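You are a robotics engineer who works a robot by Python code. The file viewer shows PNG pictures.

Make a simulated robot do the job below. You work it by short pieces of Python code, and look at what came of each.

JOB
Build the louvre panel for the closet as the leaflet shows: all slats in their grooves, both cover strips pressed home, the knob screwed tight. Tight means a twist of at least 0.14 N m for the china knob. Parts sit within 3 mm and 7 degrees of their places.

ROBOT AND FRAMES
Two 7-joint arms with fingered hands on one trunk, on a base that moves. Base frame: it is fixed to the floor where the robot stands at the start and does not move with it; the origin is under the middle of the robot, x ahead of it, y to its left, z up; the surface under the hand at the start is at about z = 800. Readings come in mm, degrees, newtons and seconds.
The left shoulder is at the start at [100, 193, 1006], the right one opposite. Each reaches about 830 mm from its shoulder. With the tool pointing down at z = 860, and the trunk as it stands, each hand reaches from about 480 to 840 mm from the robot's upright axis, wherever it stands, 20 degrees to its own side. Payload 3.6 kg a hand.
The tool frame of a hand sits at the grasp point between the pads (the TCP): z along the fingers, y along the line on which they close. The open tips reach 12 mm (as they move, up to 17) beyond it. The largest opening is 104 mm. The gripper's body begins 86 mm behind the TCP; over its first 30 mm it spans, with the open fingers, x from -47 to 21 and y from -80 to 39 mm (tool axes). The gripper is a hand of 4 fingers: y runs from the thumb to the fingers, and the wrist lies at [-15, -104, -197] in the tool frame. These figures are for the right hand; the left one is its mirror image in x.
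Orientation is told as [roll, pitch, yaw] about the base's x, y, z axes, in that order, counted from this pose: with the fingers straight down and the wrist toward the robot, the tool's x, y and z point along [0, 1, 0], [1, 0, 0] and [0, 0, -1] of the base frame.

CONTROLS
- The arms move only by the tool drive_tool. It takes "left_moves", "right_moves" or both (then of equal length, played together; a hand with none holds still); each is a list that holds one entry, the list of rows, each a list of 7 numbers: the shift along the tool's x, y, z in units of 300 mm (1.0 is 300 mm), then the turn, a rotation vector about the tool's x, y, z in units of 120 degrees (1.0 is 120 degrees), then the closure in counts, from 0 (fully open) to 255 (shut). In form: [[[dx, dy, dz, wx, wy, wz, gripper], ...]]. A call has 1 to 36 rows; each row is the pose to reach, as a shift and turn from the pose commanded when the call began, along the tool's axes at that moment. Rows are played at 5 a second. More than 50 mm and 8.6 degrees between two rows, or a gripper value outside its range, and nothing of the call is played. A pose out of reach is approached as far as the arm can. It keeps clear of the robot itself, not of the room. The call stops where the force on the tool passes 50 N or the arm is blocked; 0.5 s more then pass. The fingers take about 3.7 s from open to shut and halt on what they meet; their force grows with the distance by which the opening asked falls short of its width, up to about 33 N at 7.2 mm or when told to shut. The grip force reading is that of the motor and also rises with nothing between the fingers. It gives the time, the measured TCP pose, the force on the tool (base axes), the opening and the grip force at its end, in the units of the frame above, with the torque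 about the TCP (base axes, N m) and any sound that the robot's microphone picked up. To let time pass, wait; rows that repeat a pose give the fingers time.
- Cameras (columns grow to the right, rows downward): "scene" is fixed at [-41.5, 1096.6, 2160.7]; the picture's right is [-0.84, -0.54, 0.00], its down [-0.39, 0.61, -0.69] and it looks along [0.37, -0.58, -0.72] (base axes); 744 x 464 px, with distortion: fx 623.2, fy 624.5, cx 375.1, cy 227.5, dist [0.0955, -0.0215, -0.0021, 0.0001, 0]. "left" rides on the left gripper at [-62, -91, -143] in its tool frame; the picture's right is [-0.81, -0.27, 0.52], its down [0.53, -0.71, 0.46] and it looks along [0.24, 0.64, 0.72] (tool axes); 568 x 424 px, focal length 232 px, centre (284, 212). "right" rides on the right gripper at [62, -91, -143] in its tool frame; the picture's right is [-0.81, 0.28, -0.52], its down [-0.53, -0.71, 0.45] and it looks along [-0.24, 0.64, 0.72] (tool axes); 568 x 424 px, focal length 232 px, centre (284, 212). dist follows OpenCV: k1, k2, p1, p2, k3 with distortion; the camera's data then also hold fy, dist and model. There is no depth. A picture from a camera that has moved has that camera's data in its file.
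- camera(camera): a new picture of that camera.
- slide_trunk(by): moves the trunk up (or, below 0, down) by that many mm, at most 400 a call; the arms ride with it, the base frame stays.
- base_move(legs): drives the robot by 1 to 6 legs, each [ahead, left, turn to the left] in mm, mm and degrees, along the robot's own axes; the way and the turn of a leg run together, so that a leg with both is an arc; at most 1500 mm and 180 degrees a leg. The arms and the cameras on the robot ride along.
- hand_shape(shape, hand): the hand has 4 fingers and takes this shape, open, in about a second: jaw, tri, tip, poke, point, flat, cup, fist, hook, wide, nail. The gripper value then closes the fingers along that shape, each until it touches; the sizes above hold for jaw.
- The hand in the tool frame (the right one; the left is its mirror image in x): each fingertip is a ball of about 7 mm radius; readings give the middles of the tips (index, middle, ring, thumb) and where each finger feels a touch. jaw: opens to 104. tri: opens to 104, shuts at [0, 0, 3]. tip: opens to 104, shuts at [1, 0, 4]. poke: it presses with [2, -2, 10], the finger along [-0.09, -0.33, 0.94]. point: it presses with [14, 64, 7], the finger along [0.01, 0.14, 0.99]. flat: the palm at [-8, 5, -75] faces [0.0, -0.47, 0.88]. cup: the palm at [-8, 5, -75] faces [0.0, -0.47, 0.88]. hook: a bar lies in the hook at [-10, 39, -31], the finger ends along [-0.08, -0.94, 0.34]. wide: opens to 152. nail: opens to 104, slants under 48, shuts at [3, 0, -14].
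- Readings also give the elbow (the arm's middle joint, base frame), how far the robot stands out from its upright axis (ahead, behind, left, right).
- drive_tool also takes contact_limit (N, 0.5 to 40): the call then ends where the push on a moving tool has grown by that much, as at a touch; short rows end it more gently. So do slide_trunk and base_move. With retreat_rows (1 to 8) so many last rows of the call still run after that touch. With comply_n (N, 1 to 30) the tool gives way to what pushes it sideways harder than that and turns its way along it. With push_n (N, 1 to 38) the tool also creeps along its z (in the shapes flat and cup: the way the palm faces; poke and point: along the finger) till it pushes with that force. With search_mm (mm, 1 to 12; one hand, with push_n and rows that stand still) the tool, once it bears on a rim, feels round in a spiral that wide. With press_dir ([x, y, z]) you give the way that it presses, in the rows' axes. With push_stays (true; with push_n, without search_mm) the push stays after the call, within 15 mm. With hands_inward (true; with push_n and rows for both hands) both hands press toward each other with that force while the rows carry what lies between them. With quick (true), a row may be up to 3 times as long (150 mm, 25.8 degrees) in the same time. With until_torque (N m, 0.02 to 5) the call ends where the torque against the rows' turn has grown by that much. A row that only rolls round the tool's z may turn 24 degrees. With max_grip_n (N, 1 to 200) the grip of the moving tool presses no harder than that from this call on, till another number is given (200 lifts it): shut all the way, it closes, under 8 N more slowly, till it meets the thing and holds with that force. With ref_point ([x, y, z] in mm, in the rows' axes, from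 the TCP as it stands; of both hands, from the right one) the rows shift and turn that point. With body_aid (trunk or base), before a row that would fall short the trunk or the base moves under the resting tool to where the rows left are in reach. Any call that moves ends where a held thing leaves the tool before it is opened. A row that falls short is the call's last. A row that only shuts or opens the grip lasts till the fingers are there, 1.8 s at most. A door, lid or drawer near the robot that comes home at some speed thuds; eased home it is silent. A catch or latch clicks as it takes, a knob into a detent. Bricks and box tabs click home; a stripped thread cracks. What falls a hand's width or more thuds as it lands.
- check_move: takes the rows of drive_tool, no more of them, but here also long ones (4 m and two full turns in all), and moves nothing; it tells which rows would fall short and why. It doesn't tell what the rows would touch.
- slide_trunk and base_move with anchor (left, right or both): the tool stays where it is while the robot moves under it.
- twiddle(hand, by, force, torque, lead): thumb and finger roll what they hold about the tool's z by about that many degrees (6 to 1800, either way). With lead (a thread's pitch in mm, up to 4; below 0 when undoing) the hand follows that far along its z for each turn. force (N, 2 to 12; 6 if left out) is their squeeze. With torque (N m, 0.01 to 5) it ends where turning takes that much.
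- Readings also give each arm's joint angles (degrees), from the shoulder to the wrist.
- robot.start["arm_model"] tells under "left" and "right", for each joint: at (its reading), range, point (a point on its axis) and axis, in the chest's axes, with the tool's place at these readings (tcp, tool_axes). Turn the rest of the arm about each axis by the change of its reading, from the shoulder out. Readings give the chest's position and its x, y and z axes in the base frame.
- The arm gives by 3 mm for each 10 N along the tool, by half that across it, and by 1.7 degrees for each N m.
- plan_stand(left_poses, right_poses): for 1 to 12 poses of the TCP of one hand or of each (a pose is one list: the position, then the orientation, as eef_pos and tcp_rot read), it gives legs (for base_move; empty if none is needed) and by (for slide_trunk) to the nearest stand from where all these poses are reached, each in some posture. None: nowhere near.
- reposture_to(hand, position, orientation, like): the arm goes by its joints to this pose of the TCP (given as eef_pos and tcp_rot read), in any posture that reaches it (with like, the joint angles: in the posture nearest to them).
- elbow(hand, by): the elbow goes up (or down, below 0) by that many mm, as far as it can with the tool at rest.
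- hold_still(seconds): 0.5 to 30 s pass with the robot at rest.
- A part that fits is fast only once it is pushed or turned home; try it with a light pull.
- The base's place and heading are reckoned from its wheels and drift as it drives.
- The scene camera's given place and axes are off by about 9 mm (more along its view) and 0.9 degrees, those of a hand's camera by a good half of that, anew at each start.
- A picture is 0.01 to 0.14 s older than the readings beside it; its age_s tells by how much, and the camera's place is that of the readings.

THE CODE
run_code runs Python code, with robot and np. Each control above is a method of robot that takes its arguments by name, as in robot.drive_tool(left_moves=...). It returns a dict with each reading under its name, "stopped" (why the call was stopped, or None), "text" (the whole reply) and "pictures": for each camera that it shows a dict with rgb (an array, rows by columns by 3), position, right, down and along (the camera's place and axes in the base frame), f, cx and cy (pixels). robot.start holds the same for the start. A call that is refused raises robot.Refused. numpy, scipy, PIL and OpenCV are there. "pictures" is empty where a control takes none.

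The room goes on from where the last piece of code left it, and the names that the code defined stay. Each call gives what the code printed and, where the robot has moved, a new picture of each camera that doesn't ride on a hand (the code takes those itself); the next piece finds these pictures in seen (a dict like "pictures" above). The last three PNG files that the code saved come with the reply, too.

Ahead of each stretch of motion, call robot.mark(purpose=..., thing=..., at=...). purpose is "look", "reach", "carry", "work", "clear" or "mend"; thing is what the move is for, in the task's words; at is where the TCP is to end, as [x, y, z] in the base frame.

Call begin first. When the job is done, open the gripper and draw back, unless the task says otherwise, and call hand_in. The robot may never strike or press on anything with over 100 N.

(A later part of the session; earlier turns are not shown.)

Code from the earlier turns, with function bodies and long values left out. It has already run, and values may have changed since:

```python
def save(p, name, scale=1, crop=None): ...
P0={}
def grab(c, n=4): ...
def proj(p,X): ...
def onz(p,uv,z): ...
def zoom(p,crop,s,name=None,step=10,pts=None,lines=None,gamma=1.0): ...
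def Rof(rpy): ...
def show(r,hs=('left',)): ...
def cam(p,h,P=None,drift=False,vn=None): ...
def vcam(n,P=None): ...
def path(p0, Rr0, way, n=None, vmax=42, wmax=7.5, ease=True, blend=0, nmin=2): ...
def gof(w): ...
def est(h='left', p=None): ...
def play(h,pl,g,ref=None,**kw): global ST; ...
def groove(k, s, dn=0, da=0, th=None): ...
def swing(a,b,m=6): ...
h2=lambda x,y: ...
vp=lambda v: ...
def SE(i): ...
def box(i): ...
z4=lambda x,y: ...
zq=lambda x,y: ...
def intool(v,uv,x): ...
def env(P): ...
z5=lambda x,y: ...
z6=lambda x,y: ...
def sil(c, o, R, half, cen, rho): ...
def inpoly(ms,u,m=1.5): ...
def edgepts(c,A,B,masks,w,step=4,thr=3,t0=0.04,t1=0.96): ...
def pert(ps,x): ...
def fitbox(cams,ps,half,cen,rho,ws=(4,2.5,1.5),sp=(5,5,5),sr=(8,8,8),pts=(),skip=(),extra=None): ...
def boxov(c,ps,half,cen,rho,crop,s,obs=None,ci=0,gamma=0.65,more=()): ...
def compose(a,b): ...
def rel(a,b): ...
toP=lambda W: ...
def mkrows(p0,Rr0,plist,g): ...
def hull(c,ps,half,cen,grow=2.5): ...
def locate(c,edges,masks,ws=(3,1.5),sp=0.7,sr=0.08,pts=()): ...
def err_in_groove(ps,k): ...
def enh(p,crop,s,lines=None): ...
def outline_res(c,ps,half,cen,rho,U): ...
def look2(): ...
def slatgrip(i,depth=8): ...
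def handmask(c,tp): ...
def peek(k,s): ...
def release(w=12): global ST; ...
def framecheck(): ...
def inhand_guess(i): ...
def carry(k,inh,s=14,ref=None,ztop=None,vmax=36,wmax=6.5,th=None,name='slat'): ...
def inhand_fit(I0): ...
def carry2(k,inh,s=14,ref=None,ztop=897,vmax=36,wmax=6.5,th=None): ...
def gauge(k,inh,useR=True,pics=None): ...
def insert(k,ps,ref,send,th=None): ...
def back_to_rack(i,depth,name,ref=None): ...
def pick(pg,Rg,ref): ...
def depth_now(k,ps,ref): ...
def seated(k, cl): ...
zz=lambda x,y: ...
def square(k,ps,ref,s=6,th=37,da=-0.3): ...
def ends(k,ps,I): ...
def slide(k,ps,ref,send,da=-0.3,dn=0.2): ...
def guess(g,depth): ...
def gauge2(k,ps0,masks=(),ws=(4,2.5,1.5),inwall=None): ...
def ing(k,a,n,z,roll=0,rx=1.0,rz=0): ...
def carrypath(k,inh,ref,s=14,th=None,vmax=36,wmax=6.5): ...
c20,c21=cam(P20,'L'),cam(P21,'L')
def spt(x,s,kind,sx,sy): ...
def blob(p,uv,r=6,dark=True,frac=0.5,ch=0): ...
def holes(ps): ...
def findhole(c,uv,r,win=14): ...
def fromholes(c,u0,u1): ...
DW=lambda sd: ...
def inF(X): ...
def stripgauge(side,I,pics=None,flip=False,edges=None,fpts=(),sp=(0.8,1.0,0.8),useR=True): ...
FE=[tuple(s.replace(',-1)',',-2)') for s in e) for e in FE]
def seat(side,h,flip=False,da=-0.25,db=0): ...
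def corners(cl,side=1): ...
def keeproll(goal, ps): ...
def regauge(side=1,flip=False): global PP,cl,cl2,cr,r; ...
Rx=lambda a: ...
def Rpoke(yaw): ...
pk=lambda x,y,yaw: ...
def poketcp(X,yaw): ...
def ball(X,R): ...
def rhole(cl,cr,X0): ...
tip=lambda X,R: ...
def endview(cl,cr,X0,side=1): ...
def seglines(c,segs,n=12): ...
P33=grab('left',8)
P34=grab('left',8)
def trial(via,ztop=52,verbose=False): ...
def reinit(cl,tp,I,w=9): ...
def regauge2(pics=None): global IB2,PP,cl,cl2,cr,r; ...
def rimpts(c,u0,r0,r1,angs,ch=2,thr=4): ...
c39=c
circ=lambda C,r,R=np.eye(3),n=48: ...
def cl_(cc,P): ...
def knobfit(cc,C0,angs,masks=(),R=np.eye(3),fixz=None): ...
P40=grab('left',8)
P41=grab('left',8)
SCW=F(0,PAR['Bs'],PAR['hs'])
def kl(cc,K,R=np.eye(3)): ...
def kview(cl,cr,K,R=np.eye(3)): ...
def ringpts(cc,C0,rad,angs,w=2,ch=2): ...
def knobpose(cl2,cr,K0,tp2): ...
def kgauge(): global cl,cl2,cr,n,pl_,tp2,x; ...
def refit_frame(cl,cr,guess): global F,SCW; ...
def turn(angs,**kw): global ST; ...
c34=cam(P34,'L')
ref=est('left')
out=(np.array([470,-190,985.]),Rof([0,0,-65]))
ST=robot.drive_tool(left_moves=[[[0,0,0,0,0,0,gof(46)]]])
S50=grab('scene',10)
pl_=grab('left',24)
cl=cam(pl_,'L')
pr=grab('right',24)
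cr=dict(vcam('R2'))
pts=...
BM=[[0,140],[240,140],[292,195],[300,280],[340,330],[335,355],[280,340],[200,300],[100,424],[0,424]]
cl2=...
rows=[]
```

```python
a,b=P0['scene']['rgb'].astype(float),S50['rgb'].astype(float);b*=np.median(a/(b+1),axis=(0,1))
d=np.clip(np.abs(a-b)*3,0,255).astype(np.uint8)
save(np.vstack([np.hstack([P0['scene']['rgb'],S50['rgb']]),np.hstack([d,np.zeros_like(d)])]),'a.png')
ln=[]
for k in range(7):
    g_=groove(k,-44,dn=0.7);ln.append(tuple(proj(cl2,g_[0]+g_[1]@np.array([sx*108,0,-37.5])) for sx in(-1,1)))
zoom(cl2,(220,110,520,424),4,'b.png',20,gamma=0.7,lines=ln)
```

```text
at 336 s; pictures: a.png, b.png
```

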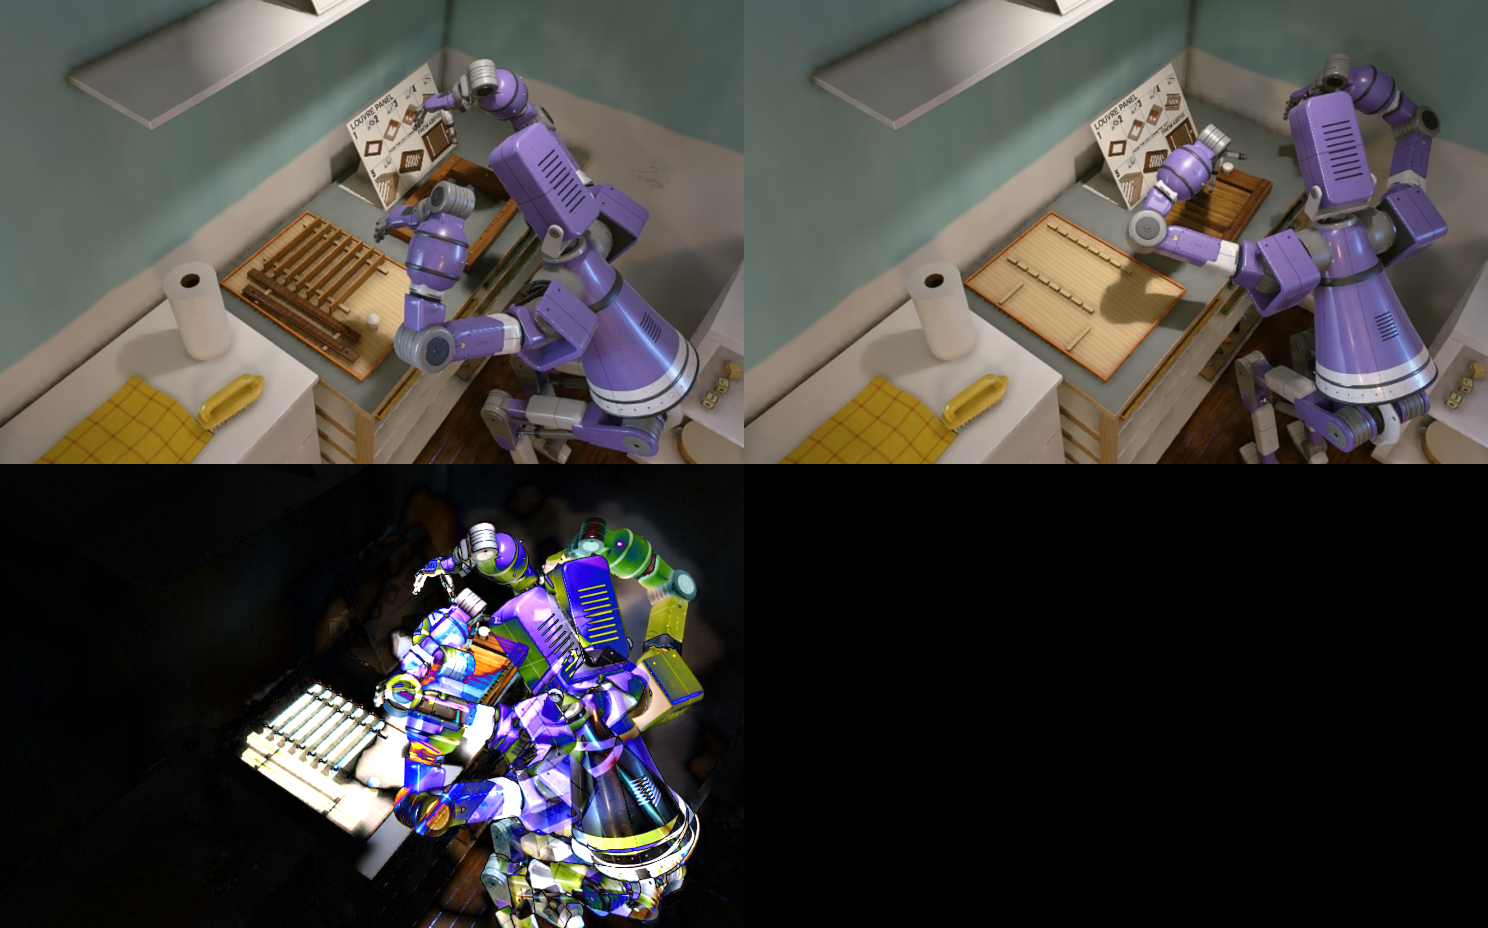

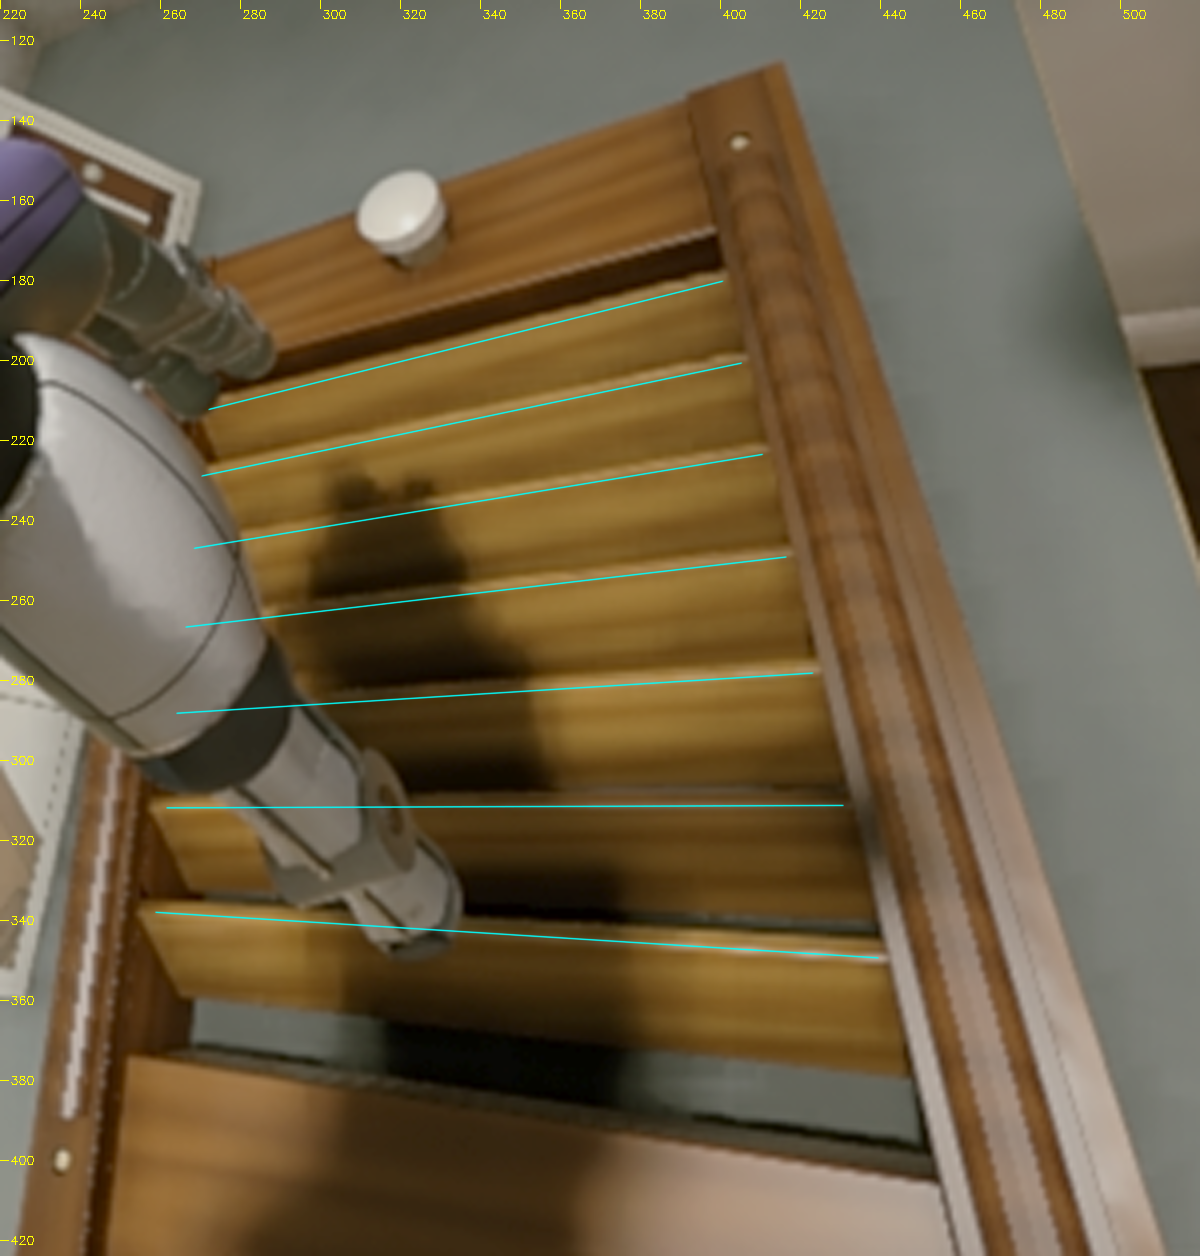

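Request:
hand_in()

```text
Handed in.
```

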